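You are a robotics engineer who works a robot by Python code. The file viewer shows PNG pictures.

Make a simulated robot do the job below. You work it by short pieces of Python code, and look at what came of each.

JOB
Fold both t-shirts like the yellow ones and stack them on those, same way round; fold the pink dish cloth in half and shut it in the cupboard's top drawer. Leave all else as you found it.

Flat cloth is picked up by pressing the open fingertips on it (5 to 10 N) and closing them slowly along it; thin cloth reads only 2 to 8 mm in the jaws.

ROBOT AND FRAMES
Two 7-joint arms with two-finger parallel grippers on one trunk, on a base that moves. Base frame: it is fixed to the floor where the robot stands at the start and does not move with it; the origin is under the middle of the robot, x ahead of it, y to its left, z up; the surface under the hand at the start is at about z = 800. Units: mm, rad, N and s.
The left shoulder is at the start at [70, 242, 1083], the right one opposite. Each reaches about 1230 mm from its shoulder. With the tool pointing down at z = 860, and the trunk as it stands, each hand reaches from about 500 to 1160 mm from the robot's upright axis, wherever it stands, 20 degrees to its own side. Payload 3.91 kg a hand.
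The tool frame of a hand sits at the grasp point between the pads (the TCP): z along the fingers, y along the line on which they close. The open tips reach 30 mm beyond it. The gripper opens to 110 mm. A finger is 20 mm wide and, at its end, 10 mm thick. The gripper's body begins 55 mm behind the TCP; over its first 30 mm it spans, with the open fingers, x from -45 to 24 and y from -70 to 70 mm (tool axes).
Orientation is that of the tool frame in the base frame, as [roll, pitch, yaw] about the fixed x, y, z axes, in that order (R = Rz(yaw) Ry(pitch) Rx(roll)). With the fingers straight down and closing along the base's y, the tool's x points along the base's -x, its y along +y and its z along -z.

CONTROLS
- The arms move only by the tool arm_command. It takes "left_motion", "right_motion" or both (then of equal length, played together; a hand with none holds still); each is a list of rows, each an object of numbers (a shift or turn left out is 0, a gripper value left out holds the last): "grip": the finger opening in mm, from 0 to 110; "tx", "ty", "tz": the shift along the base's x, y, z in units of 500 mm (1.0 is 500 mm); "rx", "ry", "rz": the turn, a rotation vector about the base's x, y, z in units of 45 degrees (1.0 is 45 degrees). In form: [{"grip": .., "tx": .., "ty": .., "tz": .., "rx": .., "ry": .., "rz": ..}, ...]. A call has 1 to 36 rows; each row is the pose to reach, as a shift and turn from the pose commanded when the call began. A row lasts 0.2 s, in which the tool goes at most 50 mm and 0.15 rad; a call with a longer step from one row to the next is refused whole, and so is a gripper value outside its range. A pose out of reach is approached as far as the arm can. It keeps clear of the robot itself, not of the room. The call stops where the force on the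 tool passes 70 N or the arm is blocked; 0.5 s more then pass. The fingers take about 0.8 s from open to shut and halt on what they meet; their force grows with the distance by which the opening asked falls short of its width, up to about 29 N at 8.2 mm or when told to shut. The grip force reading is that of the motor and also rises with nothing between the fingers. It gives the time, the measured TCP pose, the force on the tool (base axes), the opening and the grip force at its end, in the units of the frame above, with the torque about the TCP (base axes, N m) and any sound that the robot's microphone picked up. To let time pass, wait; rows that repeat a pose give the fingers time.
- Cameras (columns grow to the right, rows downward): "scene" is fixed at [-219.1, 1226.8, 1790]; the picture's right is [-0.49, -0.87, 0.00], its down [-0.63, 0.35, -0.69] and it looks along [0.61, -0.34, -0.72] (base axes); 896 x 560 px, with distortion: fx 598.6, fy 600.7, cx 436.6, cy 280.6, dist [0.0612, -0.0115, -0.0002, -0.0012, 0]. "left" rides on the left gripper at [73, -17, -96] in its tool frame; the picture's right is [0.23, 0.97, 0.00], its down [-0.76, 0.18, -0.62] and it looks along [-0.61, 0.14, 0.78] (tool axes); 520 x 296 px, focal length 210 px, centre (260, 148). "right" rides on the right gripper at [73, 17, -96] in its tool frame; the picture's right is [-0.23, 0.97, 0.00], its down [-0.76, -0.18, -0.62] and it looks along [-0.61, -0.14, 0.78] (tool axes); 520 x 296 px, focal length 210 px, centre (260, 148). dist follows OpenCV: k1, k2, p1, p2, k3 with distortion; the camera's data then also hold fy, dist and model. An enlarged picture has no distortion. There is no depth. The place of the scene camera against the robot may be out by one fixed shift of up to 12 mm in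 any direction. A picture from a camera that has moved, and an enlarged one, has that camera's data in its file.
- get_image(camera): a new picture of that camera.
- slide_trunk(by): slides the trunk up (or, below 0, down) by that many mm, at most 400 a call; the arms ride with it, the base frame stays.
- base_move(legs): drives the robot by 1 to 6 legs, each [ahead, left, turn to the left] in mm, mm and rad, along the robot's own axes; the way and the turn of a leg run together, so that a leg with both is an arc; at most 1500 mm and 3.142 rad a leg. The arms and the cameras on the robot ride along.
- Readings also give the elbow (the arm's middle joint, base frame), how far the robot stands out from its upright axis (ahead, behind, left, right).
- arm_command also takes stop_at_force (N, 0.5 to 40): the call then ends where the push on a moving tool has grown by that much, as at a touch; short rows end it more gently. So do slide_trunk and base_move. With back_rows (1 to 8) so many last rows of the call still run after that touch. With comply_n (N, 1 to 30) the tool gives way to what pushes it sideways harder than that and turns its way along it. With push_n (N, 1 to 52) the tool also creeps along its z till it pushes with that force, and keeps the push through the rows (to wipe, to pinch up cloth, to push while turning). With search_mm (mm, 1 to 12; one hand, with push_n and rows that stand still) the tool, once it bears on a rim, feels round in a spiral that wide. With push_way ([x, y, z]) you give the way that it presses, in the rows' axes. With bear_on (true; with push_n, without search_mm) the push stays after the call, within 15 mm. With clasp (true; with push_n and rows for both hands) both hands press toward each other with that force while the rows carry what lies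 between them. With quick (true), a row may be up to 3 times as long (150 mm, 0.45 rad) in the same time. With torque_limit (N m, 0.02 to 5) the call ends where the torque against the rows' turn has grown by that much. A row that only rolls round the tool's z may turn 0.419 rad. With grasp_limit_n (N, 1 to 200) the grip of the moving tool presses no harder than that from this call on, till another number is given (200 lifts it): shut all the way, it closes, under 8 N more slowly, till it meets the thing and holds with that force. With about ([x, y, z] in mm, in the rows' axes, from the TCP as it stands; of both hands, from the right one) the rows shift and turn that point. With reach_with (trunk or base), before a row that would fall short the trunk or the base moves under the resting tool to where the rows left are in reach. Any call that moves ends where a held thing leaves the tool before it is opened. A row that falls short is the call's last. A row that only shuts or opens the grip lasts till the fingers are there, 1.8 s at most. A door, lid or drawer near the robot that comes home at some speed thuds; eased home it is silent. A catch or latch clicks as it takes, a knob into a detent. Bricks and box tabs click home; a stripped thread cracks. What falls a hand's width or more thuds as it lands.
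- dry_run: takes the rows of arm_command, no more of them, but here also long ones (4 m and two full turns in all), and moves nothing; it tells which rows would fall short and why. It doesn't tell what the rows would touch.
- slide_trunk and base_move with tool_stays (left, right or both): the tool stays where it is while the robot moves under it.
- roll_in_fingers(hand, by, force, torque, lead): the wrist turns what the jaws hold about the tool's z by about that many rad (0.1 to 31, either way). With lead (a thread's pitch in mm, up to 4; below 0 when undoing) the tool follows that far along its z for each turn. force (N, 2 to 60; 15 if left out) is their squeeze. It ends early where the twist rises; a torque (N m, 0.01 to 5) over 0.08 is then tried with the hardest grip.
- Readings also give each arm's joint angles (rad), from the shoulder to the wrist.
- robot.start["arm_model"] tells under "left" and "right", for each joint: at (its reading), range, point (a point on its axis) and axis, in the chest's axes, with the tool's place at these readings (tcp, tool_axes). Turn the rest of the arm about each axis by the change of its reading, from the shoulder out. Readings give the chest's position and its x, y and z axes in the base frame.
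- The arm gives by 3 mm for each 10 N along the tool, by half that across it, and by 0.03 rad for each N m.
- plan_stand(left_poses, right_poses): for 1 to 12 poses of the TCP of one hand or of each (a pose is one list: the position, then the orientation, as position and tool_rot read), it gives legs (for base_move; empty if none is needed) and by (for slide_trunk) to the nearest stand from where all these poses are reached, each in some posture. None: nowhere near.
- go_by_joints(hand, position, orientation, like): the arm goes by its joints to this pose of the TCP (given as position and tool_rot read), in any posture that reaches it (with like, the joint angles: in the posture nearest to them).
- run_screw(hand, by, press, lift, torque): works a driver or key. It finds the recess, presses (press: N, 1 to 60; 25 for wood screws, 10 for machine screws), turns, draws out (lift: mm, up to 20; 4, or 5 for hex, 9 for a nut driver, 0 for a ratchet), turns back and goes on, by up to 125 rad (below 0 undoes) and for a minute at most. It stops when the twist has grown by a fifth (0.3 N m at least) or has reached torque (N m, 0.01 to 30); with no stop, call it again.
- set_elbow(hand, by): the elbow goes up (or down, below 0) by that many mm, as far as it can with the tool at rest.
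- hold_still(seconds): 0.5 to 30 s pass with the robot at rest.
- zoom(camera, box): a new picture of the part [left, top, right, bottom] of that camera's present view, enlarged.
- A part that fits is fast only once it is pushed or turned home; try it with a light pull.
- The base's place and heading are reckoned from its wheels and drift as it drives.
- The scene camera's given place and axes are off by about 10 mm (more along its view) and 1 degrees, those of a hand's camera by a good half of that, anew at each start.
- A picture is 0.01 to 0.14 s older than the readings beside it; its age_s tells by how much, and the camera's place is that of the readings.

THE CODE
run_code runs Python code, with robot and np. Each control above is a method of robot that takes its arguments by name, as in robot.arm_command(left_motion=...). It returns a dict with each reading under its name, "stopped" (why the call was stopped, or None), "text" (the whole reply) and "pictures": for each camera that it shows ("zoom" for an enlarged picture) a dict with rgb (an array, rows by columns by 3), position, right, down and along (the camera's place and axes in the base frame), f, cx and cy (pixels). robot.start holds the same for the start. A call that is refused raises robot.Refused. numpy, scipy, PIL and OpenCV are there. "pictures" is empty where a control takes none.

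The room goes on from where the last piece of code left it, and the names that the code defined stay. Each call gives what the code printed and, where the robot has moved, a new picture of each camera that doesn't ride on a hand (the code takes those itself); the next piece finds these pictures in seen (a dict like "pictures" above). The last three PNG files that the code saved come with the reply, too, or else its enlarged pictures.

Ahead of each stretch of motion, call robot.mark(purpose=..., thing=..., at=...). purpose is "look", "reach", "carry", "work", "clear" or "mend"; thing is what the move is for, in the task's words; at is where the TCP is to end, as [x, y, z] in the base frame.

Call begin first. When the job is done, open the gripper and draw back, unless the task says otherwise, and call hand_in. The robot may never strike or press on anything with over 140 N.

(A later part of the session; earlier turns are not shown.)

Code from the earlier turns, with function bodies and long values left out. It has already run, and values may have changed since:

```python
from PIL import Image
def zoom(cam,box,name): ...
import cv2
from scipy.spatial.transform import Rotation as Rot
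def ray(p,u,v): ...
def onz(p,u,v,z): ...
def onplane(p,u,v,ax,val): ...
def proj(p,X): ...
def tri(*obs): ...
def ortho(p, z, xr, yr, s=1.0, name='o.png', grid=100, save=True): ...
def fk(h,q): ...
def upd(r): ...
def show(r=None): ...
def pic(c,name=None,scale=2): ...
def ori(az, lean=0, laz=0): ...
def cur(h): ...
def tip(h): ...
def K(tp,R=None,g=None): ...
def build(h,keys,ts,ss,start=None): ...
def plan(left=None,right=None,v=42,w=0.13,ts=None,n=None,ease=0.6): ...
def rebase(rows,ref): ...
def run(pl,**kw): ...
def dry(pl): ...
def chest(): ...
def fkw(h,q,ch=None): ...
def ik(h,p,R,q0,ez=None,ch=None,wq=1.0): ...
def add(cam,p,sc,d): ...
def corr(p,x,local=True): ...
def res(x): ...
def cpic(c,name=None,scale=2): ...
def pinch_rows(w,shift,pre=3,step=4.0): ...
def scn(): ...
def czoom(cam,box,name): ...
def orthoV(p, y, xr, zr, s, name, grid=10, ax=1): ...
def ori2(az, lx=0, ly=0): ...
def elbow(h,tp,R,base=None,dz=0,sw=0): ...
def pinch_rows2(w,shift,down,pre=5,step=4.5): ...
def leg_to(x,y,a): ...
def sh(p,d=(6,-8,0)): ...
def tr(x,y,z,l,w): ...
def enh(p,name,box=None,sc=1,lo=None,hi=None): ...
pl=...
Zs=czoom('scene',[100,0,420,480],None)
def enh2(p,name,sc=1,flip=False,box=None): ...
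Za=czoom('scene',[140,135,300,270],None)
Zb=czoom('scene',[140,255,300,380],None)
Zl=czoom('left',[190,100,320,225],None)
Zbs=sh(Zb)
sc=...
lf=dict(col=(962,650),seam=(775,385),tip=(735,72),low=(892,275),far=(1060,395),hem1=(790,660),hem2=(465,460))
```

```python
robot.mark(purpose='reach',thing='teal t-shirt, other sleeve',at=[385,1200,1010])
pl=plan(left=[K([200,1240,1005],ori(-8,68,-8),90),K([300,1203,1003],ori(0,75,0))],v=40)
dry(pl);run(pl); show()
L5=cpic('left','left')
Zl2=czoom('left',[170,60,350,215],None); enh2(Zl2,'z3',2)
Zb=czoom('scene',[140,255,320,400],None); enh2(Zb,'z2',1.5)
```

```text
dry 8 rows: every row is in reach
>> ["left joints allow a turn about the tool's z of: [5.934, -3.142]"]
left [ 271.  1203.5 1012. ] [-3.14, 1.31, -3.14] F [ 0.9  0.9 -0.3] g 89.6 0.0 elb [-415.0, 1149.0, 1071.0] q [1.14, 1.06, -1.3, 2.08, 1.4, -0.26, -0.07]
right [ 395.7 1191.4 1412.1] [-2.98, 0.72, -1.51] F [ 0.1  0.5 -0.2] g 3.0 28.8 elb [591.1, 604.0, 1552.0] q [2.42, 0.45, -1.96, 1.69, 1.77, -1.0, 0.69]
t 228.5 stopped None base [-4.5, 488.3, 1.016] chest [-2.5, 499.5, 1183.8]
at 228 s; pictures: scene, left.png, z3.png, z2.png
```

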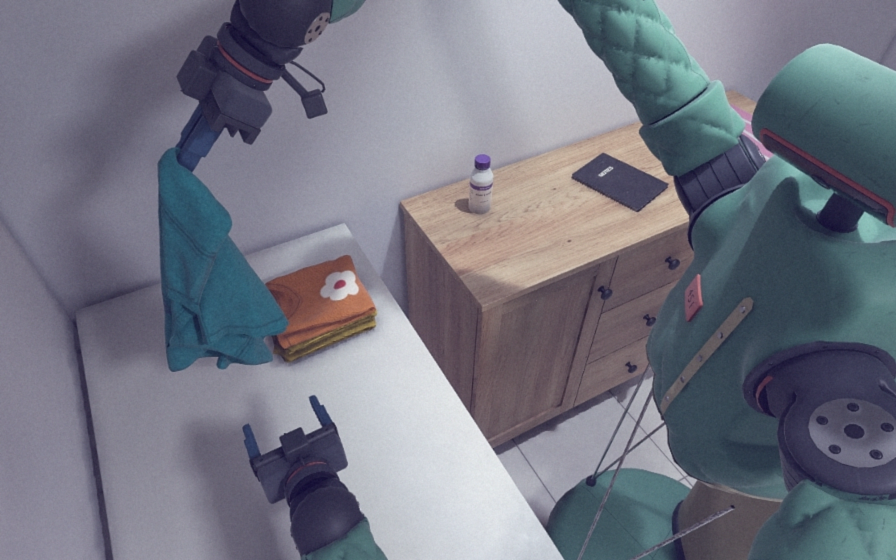

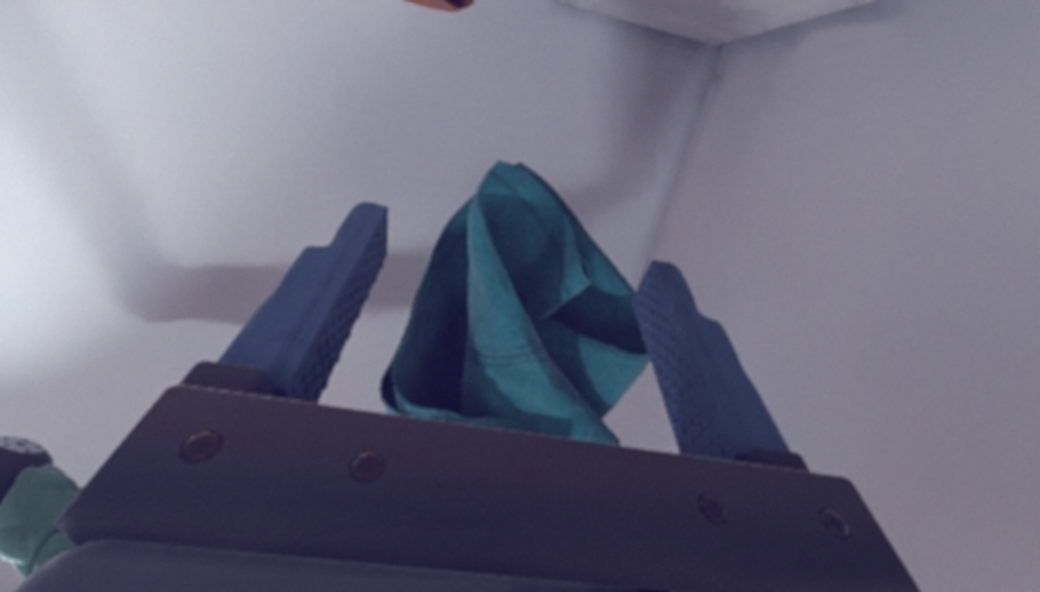

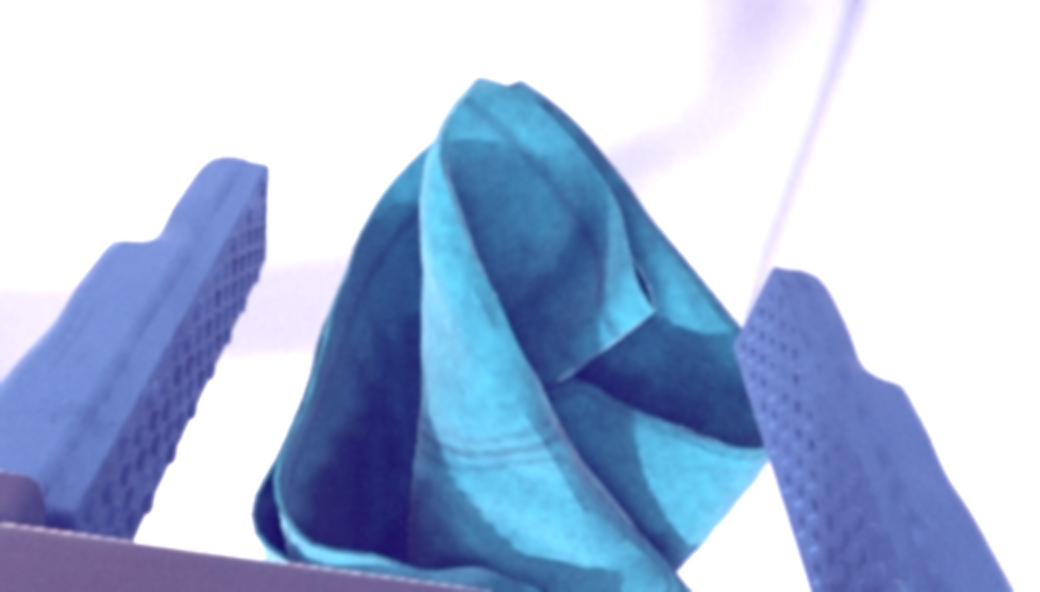

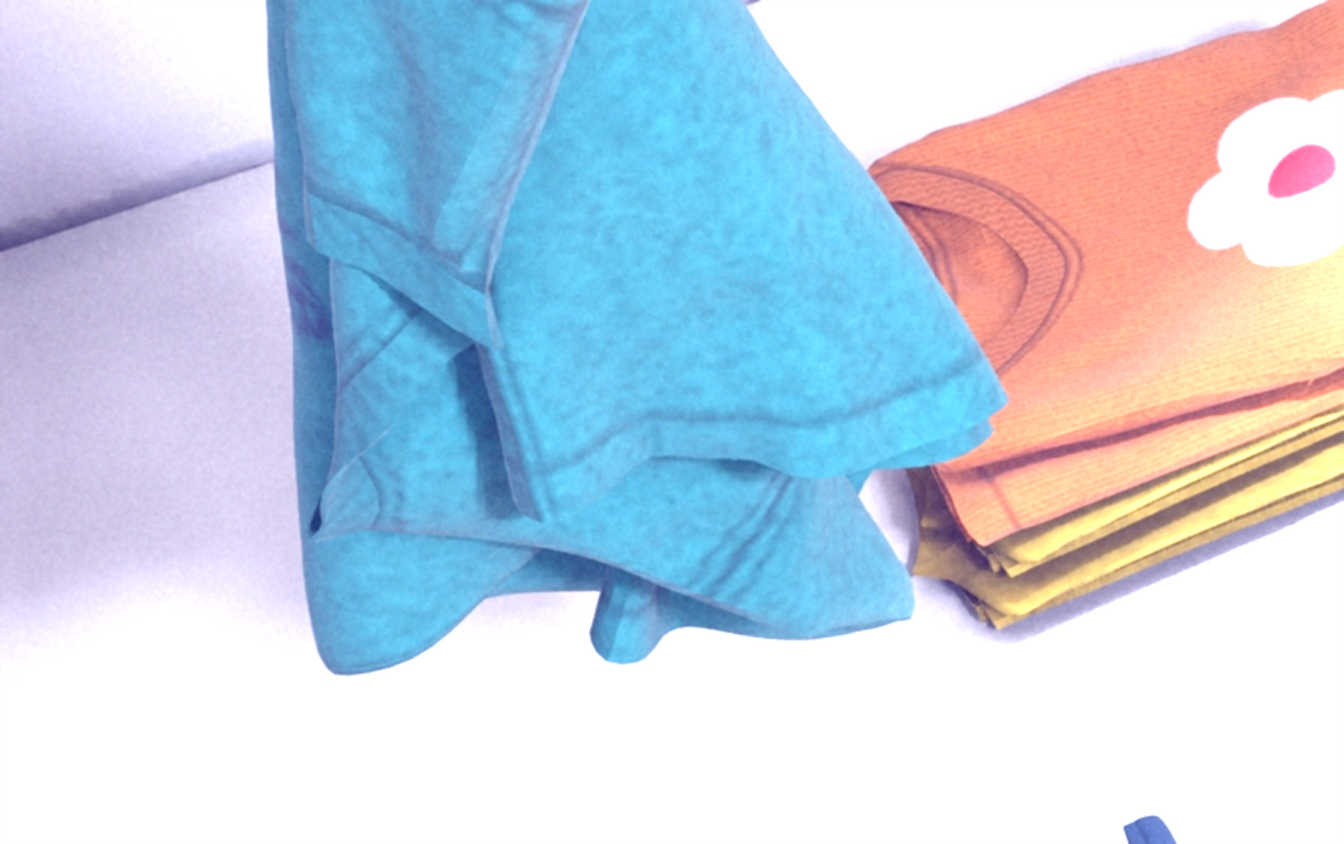

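```python
Zbs=sh(Zb)
print('tip LL',tri((Zl,730/3,72/3),(Zl2,482/2,80/2)))
print('hem LL',tri((Zl,782/3,90/3),(Zl2,520/2,84/2)))
print('seam LL',tri((Zl,775/3,385/3),(Zl2,553/2,428/2)))
print('seam2 LL',tri((Zl,650/3,420/3),(Zl2,422/2,440/2)))
print('low LL',tri((Zl,892/3,275/3),(Zl2,655/2,312/2)))
for nm,b in dict(tip=(482,80),edge=(445,130),hem=(520,84),seam=(553,428)).items():
    print(nm,[(n,tri((Zbs,a[0]/1.5,a[1]/1.5),(Zl2,b[0]/2,b[1]/2))) for n,a in dict(c1=(912,615),c2=(815,637),c3=(670,628),seam=(700,590)).items()])
```

```text
tip LL (array([ 416.5, 1192.3,  990.4]), [0.8, 0.8])
hem LL (array([ 436.8, 1205.3,  991.5]), [0.4, 0.4])
seam LL (array([ 378.2, 1234.8, 1083.8]), [2.4, 2.4])
seam2 LL (array([ 389.6, 1194.9, 1103.8]), [1.2, 1.2])
low LL (array([ 395.4, 1260.8, 1045.3]), [2.4, 2.4])
tip [('c1', (array([ 408.7, 1187.2,  990.6]), [4.6, 4.6])), ('c2', (array([ 414.9, 1200.3,  990.6]), [8.4, 8.4])), ('c3', (array([ 435.3, 1218. ,  993. ]), [25.5, 25.5])), ('seam', (array([ 443.8, 1212.6,  993.7]), [19.9, 19.9]))]
edge [('c1', (array([ 397.2, 1183.6, 1004.9]), [0.1, 0.1])), ('c2', (array([ 402.1, 1196.4, 1005.5]), [12.8, 12.8])), ('c3', (array([ 419.8, 1213.3, 1009.4]), [29.8, 29.8])), ('seam', (array([ 428.2, 1208. , 1010.5]), [24.5, 24.5]))]
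hem [('c1', (array([ 408. , 1192.8,  990. ]), [10.2, 10.2])), ('c2', (array([ 415.6, 1206.1,  989.5]), [2.6, 2.6])), ('c3', (array([ 437.9, 1224.4,  991.3]), [19.2, 19.2])), ('seam', (array([ 445.9, 1219.2,  992.2]), [13.4, 13.4]))]
seam [('c1', (array([ 341.2, 1206.1, 1066.9]), [19.0, 19.0])), ('c2', (array([ 347.2, 1218.6, 1069. ]), [7.8, 7.8])), ('c3', (array([ 363.4, 1236.2, 1077.4]), [6.0, 6.0])), ('seam', (array([ 368. , 1231.8, 1080.1]), [0.6, 0.6]))]
at 228 s; pictures: none, as the robot has not moved
```

```python
robot.mark(purpose='reach',thing='teal t-shirt, shoulder seam',at=[370,1218,1085])
run(plan(left=[K([335,1214,1075],ori(0,80,0),70),K([397,1217,1076],ori(0,82,0))],v=25)); show()
L5=cpic('left','left')
Zb=czoom('scene',[140,255,320,400],None); enh2(Zb,'z2',1.2)
```

```text
>> ["left joints allow a turn about the tool's z of: [6.109, -3.665]"]
left [ 368.5 1217.5 1078.2] [-3.13, 1.43, -3.13] F [ 0.7  0.6 -0.4] g 70.5 0.1 elb [-320.0, 1183.0, 1055.0] q [1.19, 0.87, -1.23, 1.96, 1.27, -0.27, 0.08]
right [ 395.6 1191.3 1412.1] [-2.98, 0.72, -1.51] F [ 0.2  0.5 -0.3] g 3.0 29.1 elb [590.0, 604.0, 1552.0] q [2.42, 0.45, -1.96, 1.69, 1.77, -1.0, 0.69]
t 231.1 stopped None base [-4.4, 488.3, 1.016] chest [-1.7, 499.7, 1183.2]
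at 231 s; pictures: scene, left.png, z2.png
```

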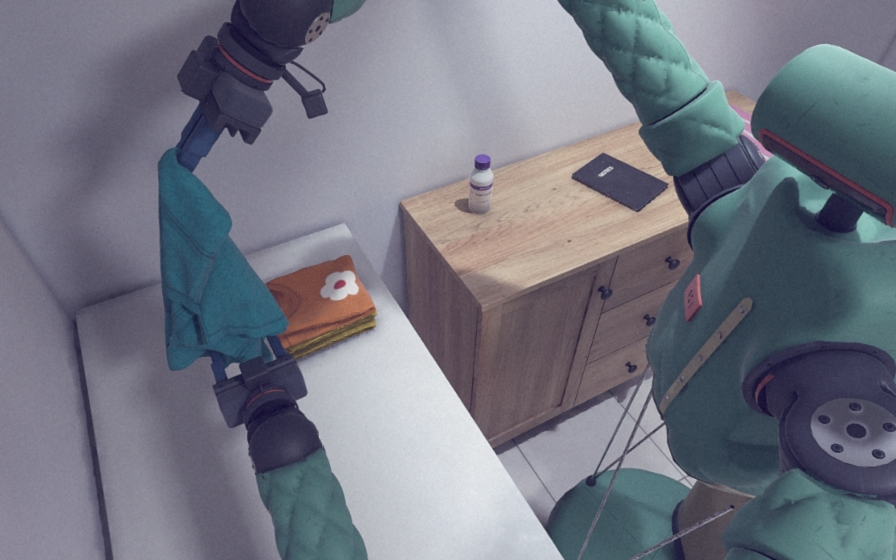

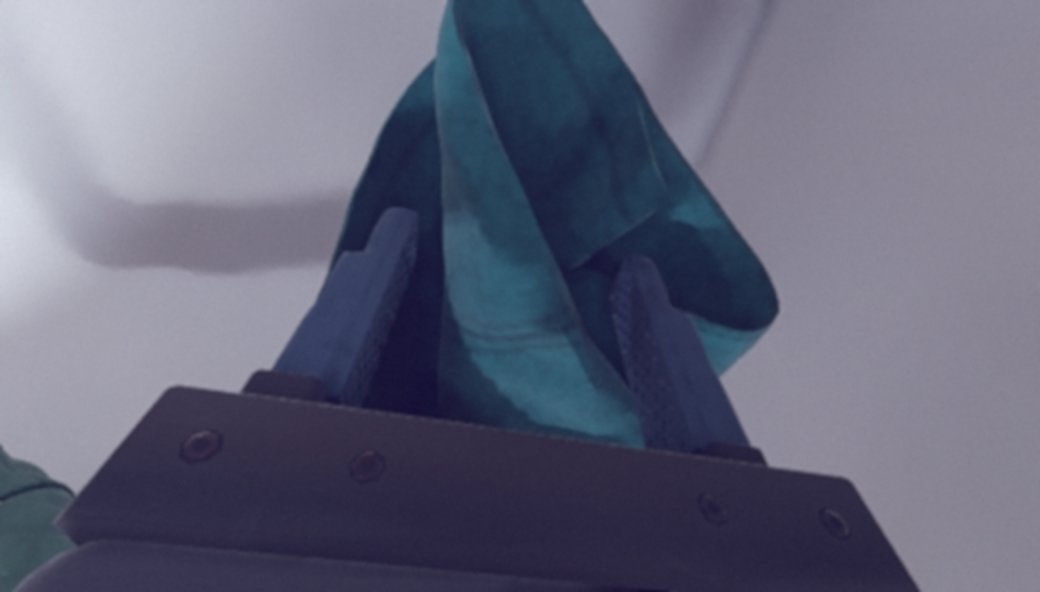

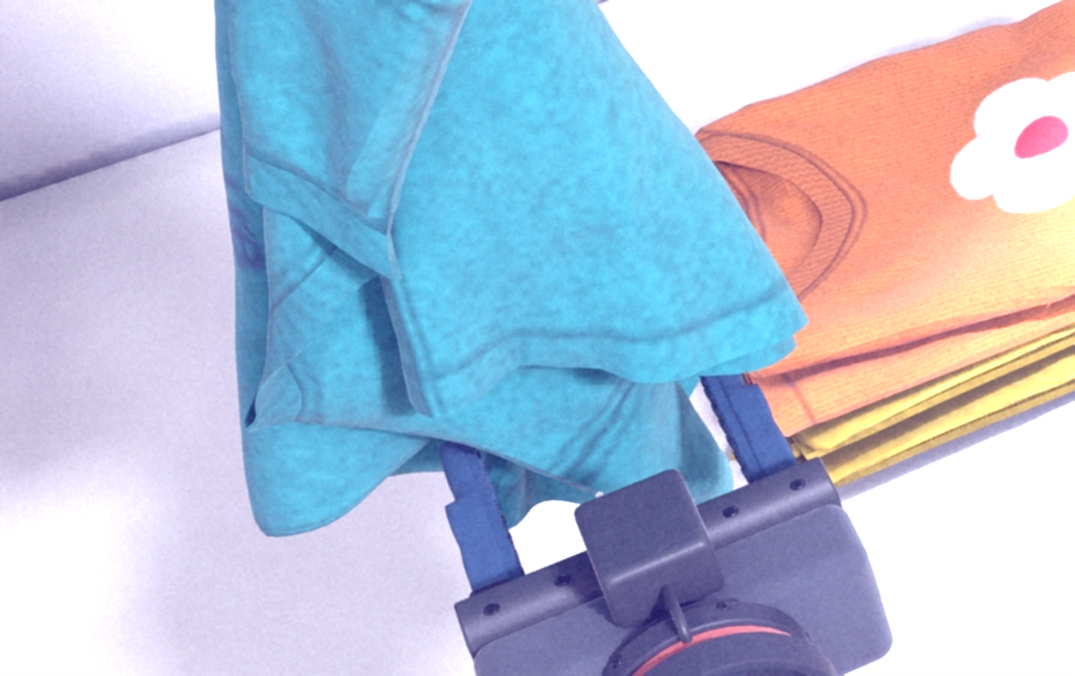

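```python
run(plan(left=[K(tip('left'),None,0),K(tip('left'),None,0)],ts=[0,6,8],n=8,ease=0)); show()
L5=cpic('left','left')
robot.mark(purpose='work',thing='teal t-shirt, open it out',at=[150,1240,1290])
pl=plan(left=[K([290,1230,1160],ori(0,62,0)),K([170,1260,1265],ori(0,40,0))],right=[K([440,1190,1340],ori(95,38,95)),K([455,1170,1275],ori(110,35,110))],v=30)
dry(pl);run(pl); show()
robot.hold_still(seconds=0.5)
L6=cpic('left',None);R6=cpic('right',None)
Zb=czoom('scene',[60,150,400,560],None); enh2(Zb,'z2',1.5)
```

```text
>> ["left joints allow a turn about the tool's z of: [6.109, -3.665]"]
left [ 367.9 1217.2 1079. ] [-3.13, 1.43, -3.13] F [ 0.7  0.7 -0.4] g 4.1 9.1 elb [-321.0, 1183.0, 1057.0] q [1.19, 0.87, -1.23, 1.96, 1.29, -0.27, 0.07]
right [ 395.5 1191.3 1412.1] [-2.98, 0.72, -1.51] F [ 0.1  0.4 -0.2] g 3.0 29.1 elb [590.0, 604.0, 1552.0] q [2.42, 0.45, -1.96, 1.69, 1.77, -1.0, 0.69]
t 244.0 stopped None base [-4.4, 488.3, 1.016] chest [-1.8, 499.6, 1183.2]
dry 14 rows: every row is in reach
>> ["left joints allow a turn about the tool's z of: [2.793, -3.142]", "right joints allow a turn about the tool's z of: [3.316, -3.142]"]
left [ 150.9 1259.5 1287.1] [3.14, 0.7, 3.14] F [ 0.2  0.6 -0.6] g 4.1 8.6 elb [-422.0, 1157.0, 1231.0] q [1.69, 1.09, -1.21, 1.92, 1.87, -1.29, -0.12]
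right [ 461.3 1152.8 1299.6] [3.14, 0.61, -1.23] F [0.  0.5 0.2] g 3.0 29.0 elb [691.0, 578.0, 1434.0] q [2.19, 0.66, -1.86, 1.75, 1.97, -0.98, 0.15]
t 247.8 stopped None base [-4.4, 488.3, 1.016] chest [-2.1, 499.4, 1182.6]
at 251 s; pictures: scene, left.png, z2.png
```

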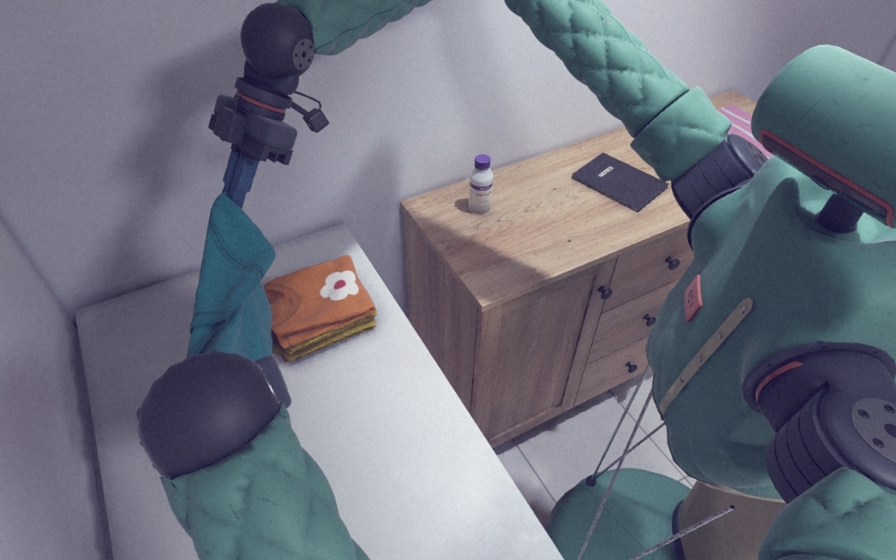

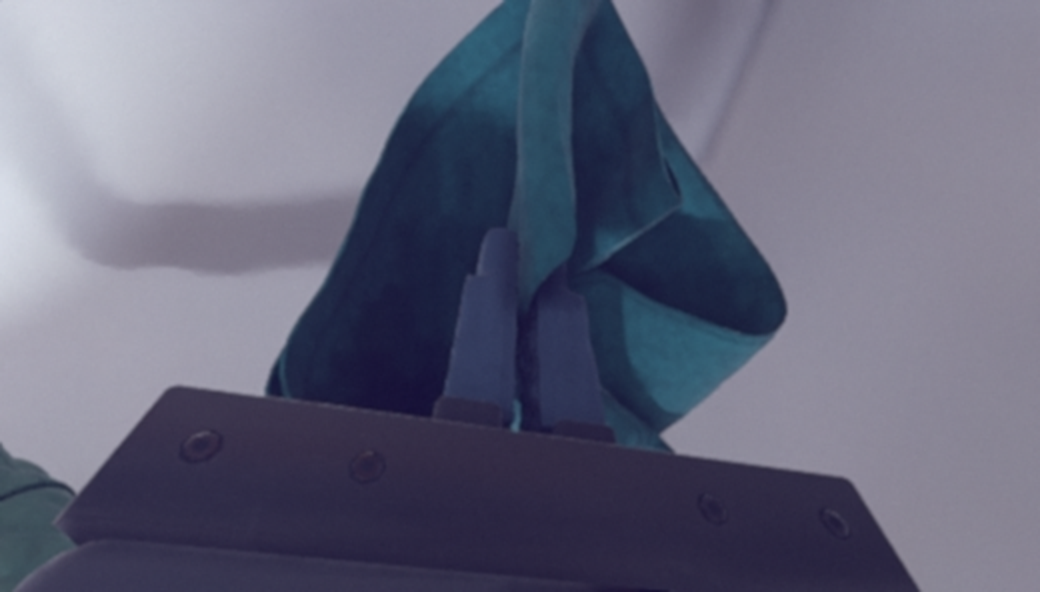

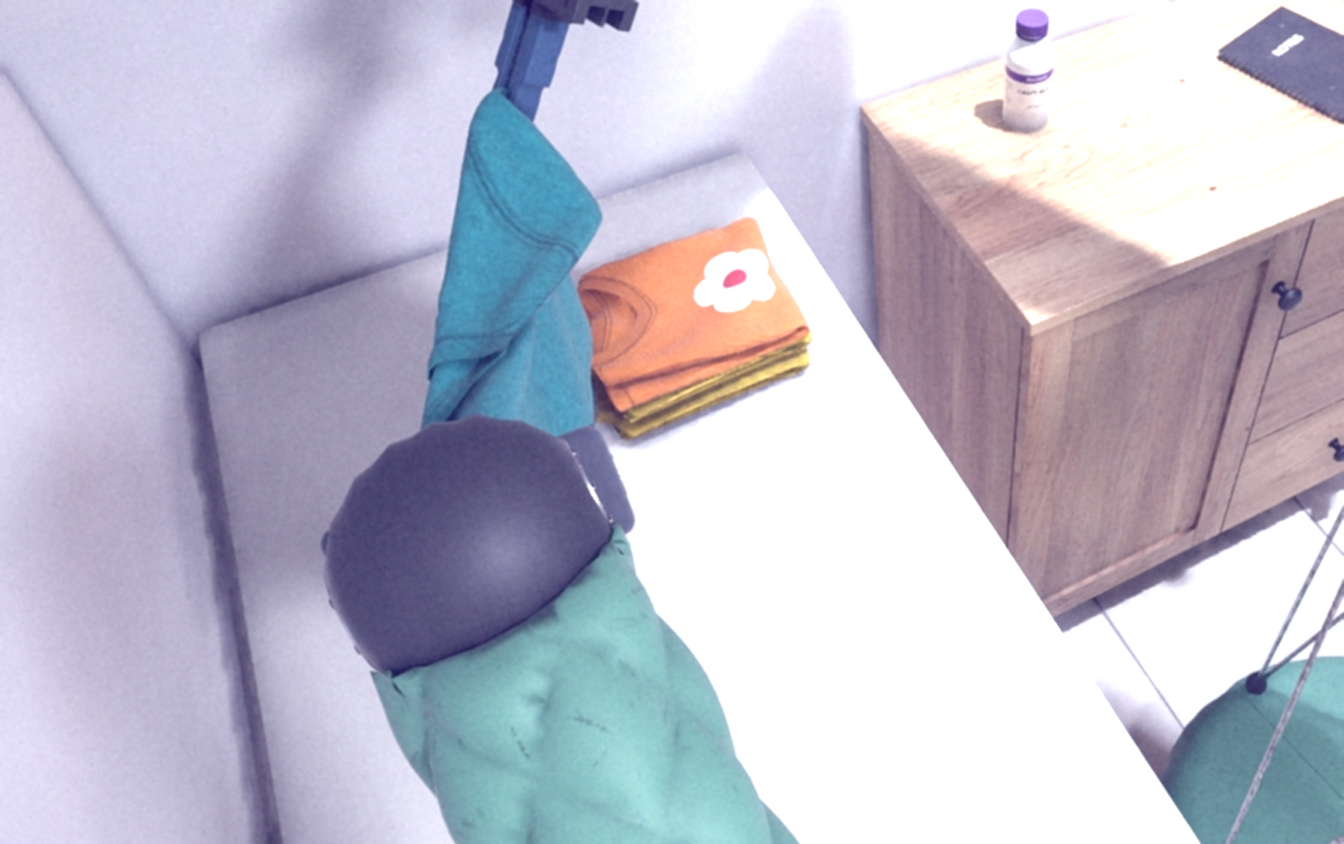

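```python
enh2(L6,'z1',2);enh2(R6,'z2',2)
Zb=czoom('scene',[160,170,310,370],None); enh2(Zb,'z3',1.6)
```

```text
at 251 s; pictures: z1.png, z2.png, z3.png
```

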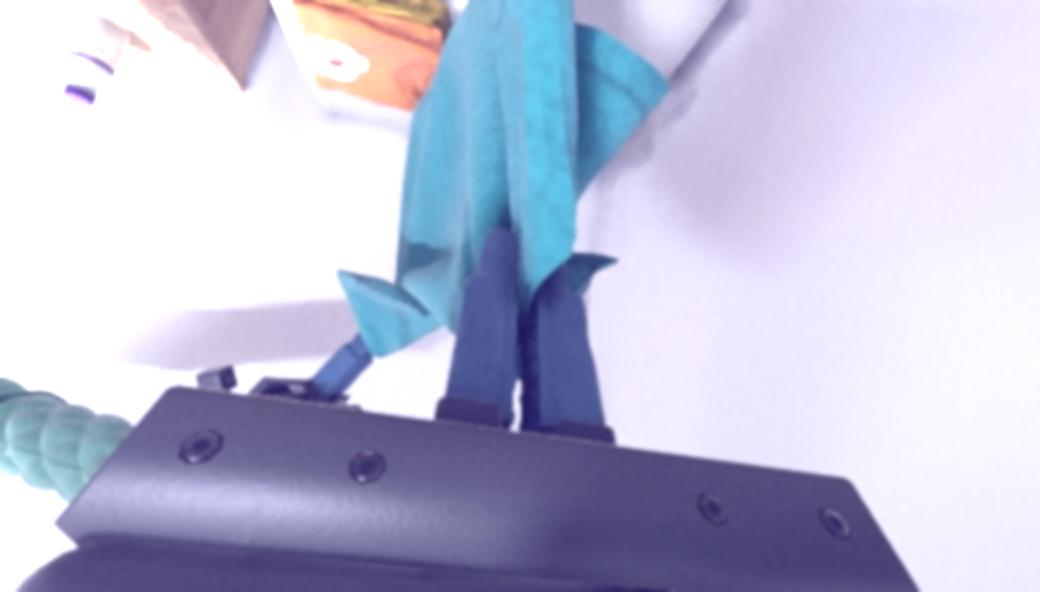

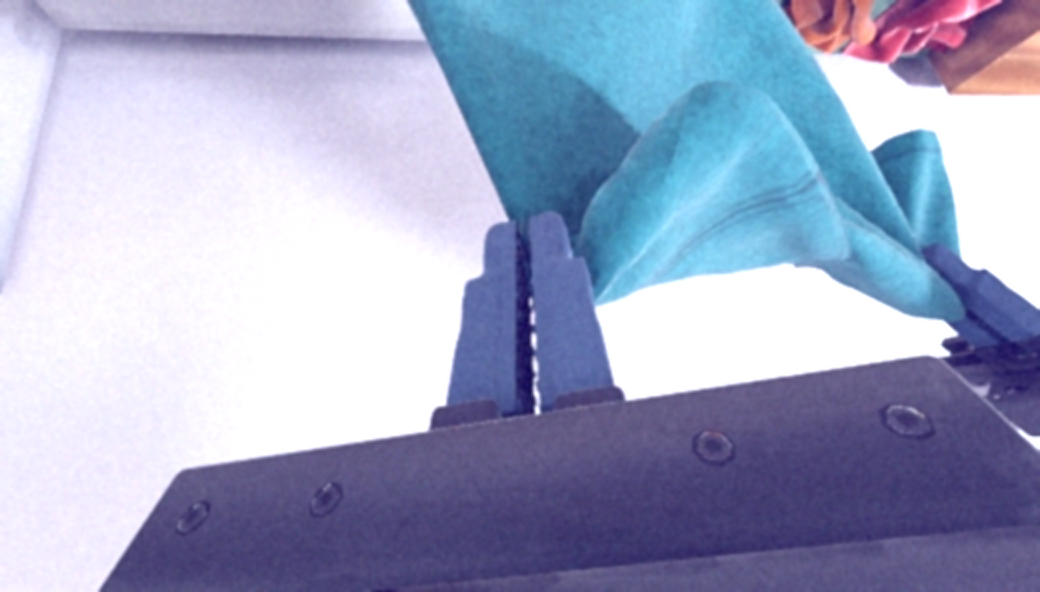

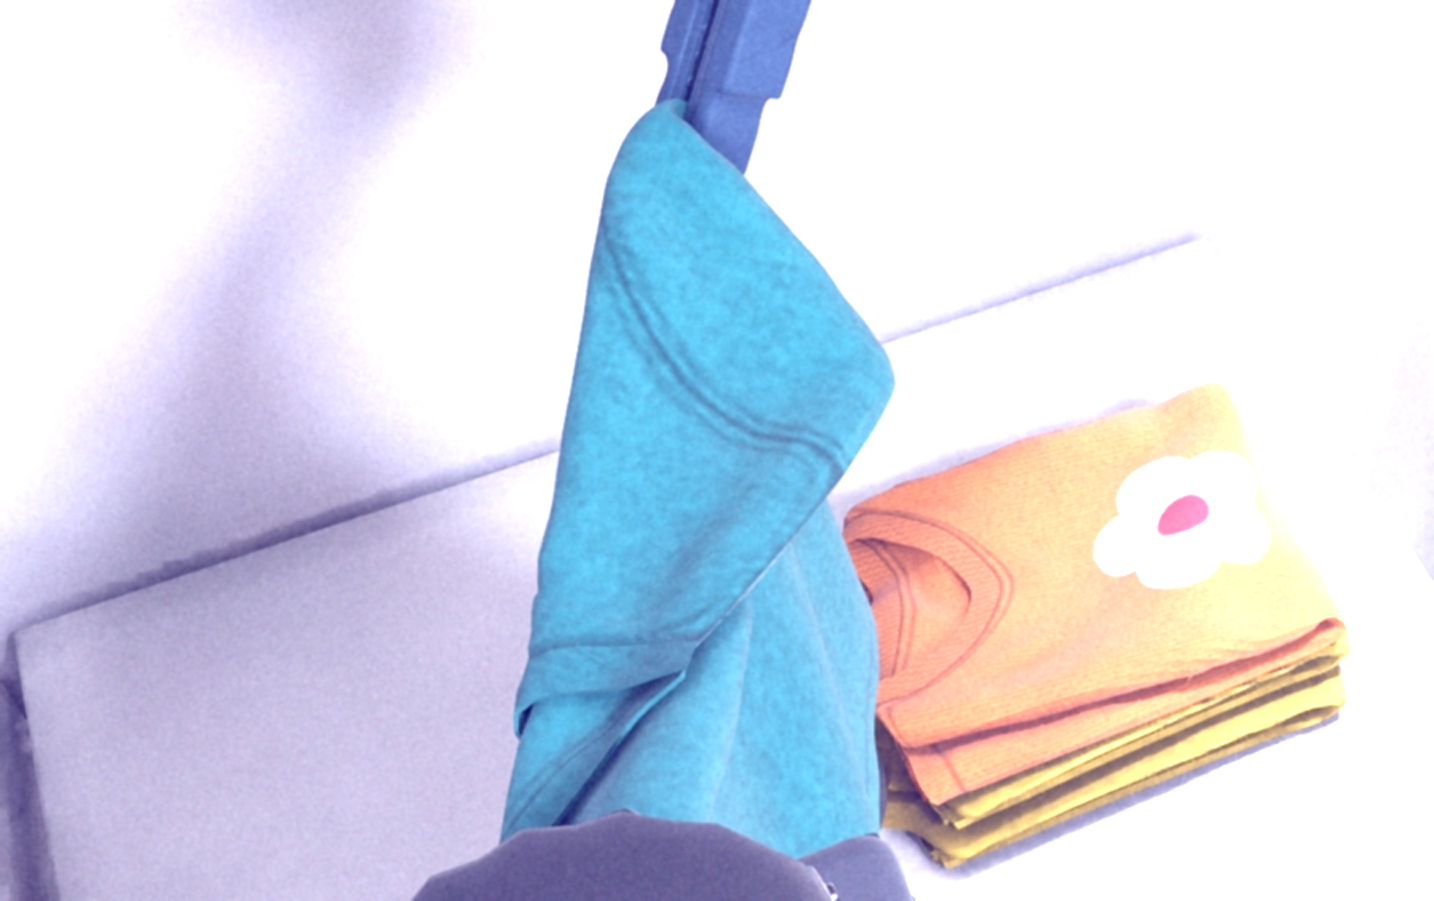

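```python
robot.mark(purpose='work',thing='teal t-shirt, change the right grip to the shoulder',at=[400,1190,1090])
pl=plan(left=[K([165,1250,1300],ori(0,35,0)),K([160,1240,1330],ori(0,30,0)),K([160,1240,1330]),K([160,1240,1330])],
        right=[K([400,1185,1140],ori(135,45,135)),K([290,1200,1060],ori(158,55,158)),K([290,1200,1058],None,70),K([385,1175,1075],ori(165,68,165))],v=32,ts=[0,6,11,15,19])
dry(pl);run(pl); show()
robot.hold_still(seconds=1.0)
L6=cpic('left',None);R6=cpic('right',None)
enh2(R6,'z1',2)
Zr=czoom('right',[150,40,370,215],None); enh2(Zr,'z2',2.4)
```

```text
dry 27 rows: every row is in reach
>> ["left joints allow a turn about the tool's z of: [2.967, -3.142]", "right joints allow a turn about the tool's z of: [4.363, -2.094]"]
left [ 144.5 1240.4 1356.6] [-3.14, 0.52, -3.14] F [ 0.6  0.3 -0.7] g 4.1 9.3 elb [-385.0, 1168.0, 1275.0] q [1.83, 1.0, -1.2, 1.85, 1.92, -1.55, -0.05]
right [ 412.2 1167.3 1086.8] [-3.13, 1.18, -0.24] F [0.1 0.4 0.6] g 70.0 0.0 elb [729.0, 637.0, 1119.0] q [1.41, 0.66, -1.37, 1.62, 2.48, -1.03, -1.19]
t 257.0 stopped None base [-4.4, 488.3, 1.016] chest [-1.0, 499.8, 1181.5]
at 259 s; pictures: scene, z1.png, z2.png
```

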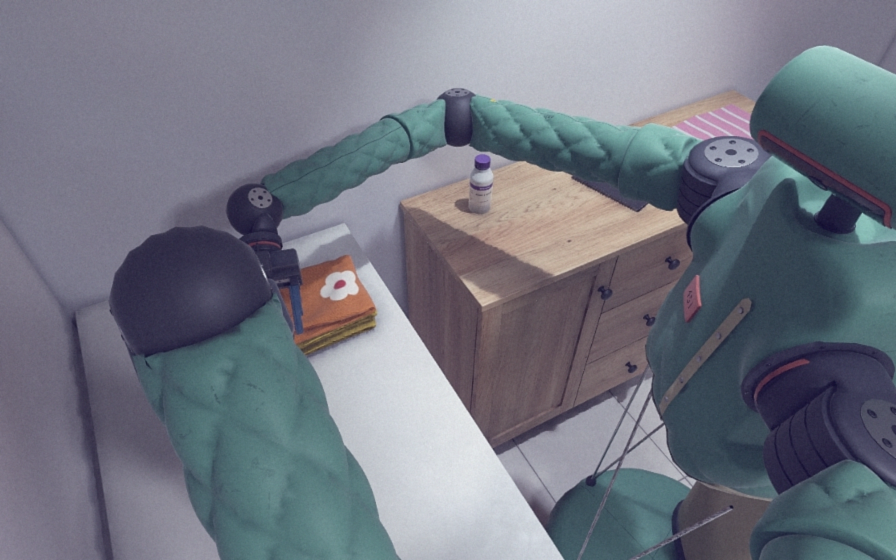

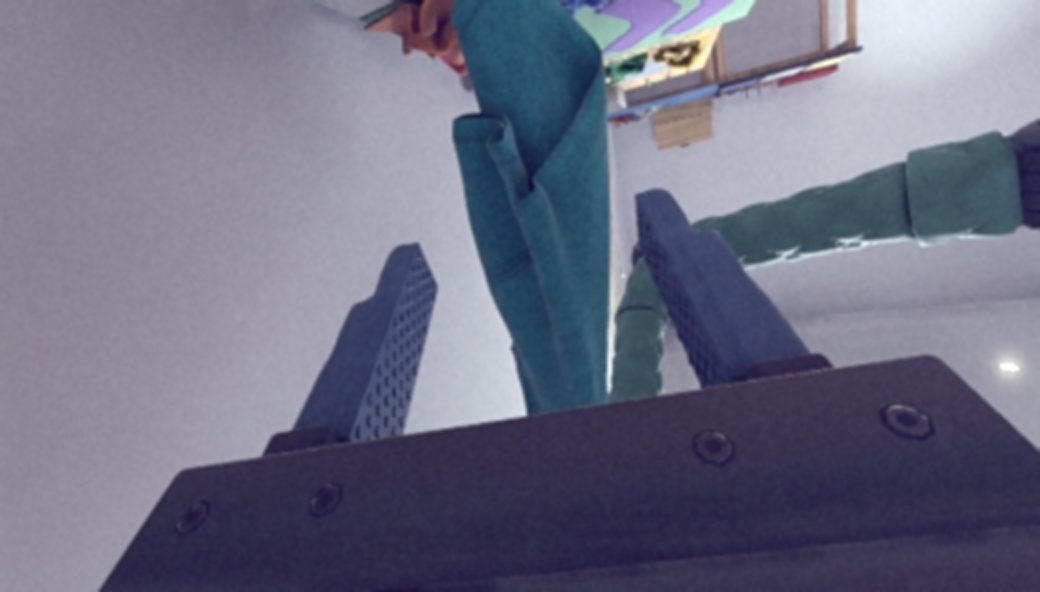

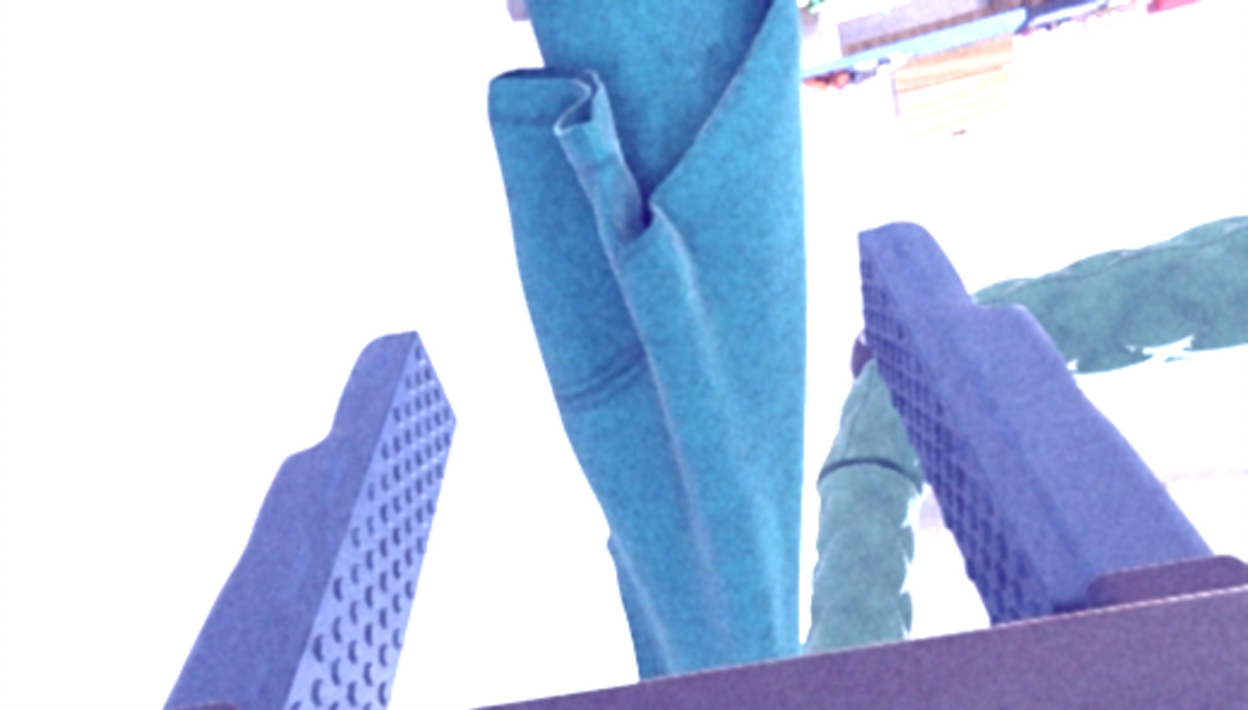

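```python
robot.mark(purpose='reach',thing='teal t-shirt, second shoulder seam',at=[250,1235,1080])
pl=plan(left=[K([160,1240,1330],Rot.from_euler('z',-55,degrees=True)*ori(0,22,0))],right=[K([345,1200,1075],ori(168,70,168))],w=0.11)
dry(pl);run(pl); show()
robot.hold_still(seconds=1.0)
L6=cpic('left',None);R7=cpic('right',None)
enh2(L6,'z1',2)
Zr2=czoom('right',[150,20,370,215],None); enh2(Zr2,'z2',2.4)
```

```text
dry 12 rows: every row is in reach
>> ["left joints allow a turn about the tool's z of: [2.094, -4.538]", "right joints allow a turn about the tool's z of: [4.363, -2.094]"]
left [ 153.8 1248.9 1358.1] [3.14, 0.39, 2.18] F [ 0.2 -0.1 -1. ] g 4.1 9.0 elb [-311.0, 1192.0, 1284.0] q [1.8, 0.86, -1.2, 1.64, 2.13, -1.89, -0.96]
right [ 372.1 1193.7 1085.1] [3.13, 1.22, -0.23] F [0.2 0.4 0.5] g 70.0 0.1 elb [706.0, 676.0, 1094.0] q [1.36, 0.57, -1.31, 1.58, 2.45, -1.05, -1.18]
t 261.3 stopped None base [-4.4, 488.3, 1.016] chest [-1.0, 500.4, 1184.2]
at 263 s; pictures: scene, z1.png, z2.png
```

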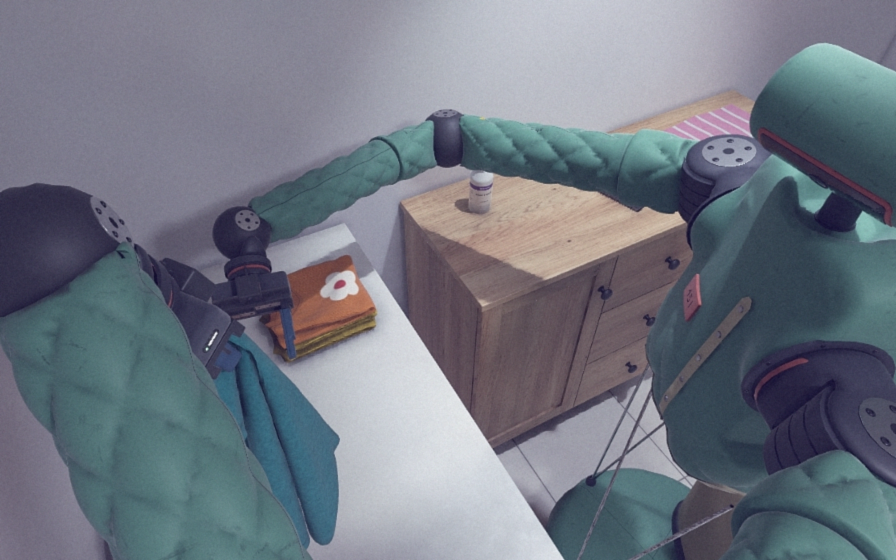

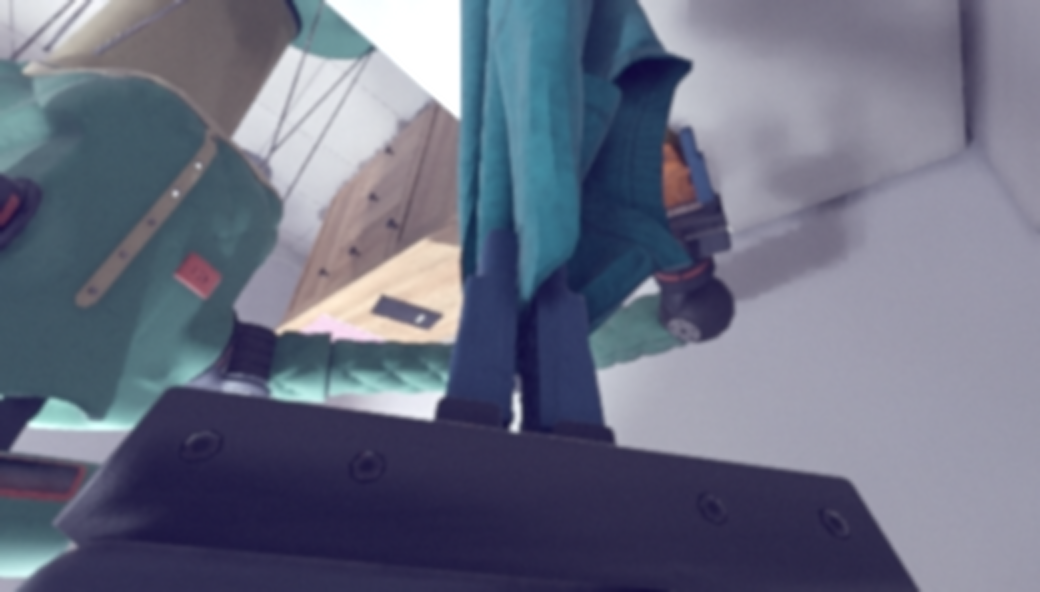

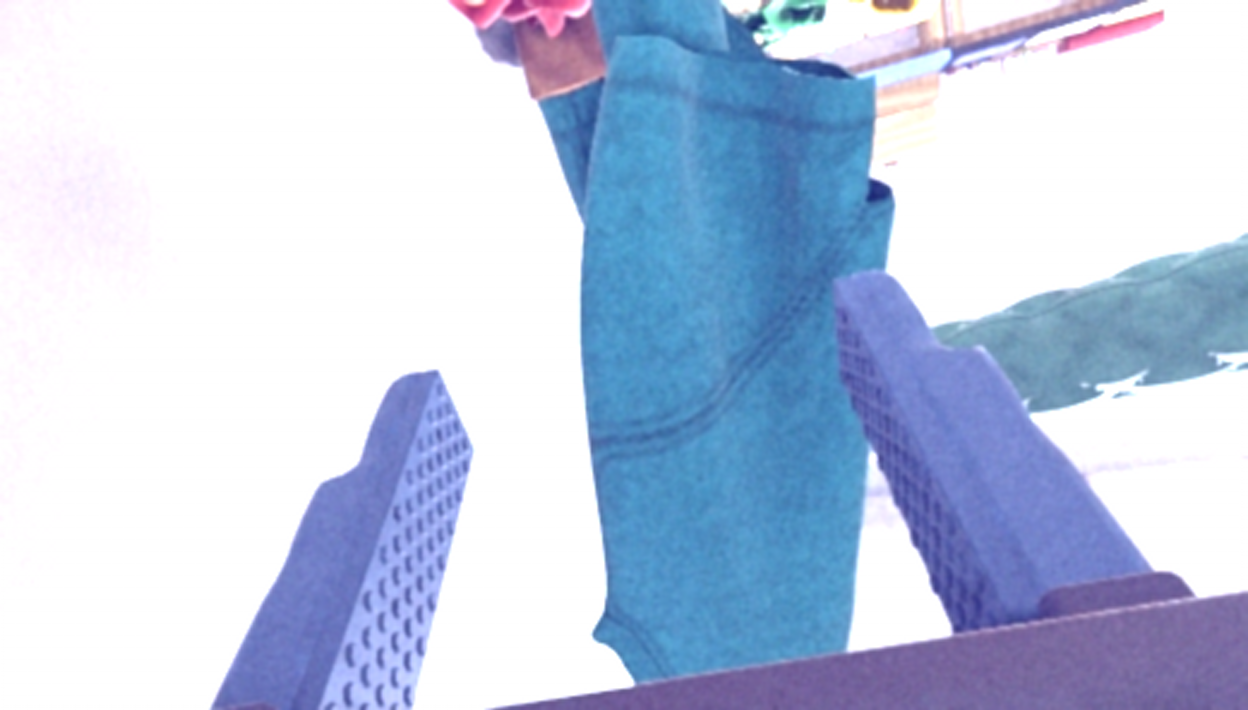

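```python
pl=plan(left=[K([160,1240,1330],ori(-125,15,-10))],w=0.11)
dry(pl);run(pl); show()
robot.hold_still(seconds=1.5)
L6=cpic('left',None);R7=cpic('right',None)
enh2(L6,'z1',2)
Zr2=czoom('right',[150,20,370,215],None); enh2(Zr2,'z2',2.4)
Zb=czoom('scene',[150,320,400,560],None); enh2(Zb,'z3',1.3)
```

```text
dry 16 rows: every row is in reach
>> ["left joints allow a turn about the tool's z of: [0.698, -5.411]"]
left [ 152.5 1241.3 1359. ] [2.9, -0.11, 0.97] F [ 0.4  0.3 -0.9] g 4.0 8.8 elb [-328.0, 1186.0, 1291.0] q [1.83, 0.89, -1.19, 1.76, 1.92, -1.83, -2.2]
right [ 372.7 1194.6 1084.9] [3.12, 1.22, -0.23] F [0.2 0.4 0.6] g 70.0 0.1 elb [705.0, 678.0, 1094.0] q [1.36, 0.57, -1.31, 1.57, 2.46, -1.06, -1.18]
t 266.2 stopped None base [-4.4, 488.3, 1.016] chest [-0.9, 500.5, 1184.0]
at 268 s; pictures: scene, z1.png, z2.png, z3.png
```

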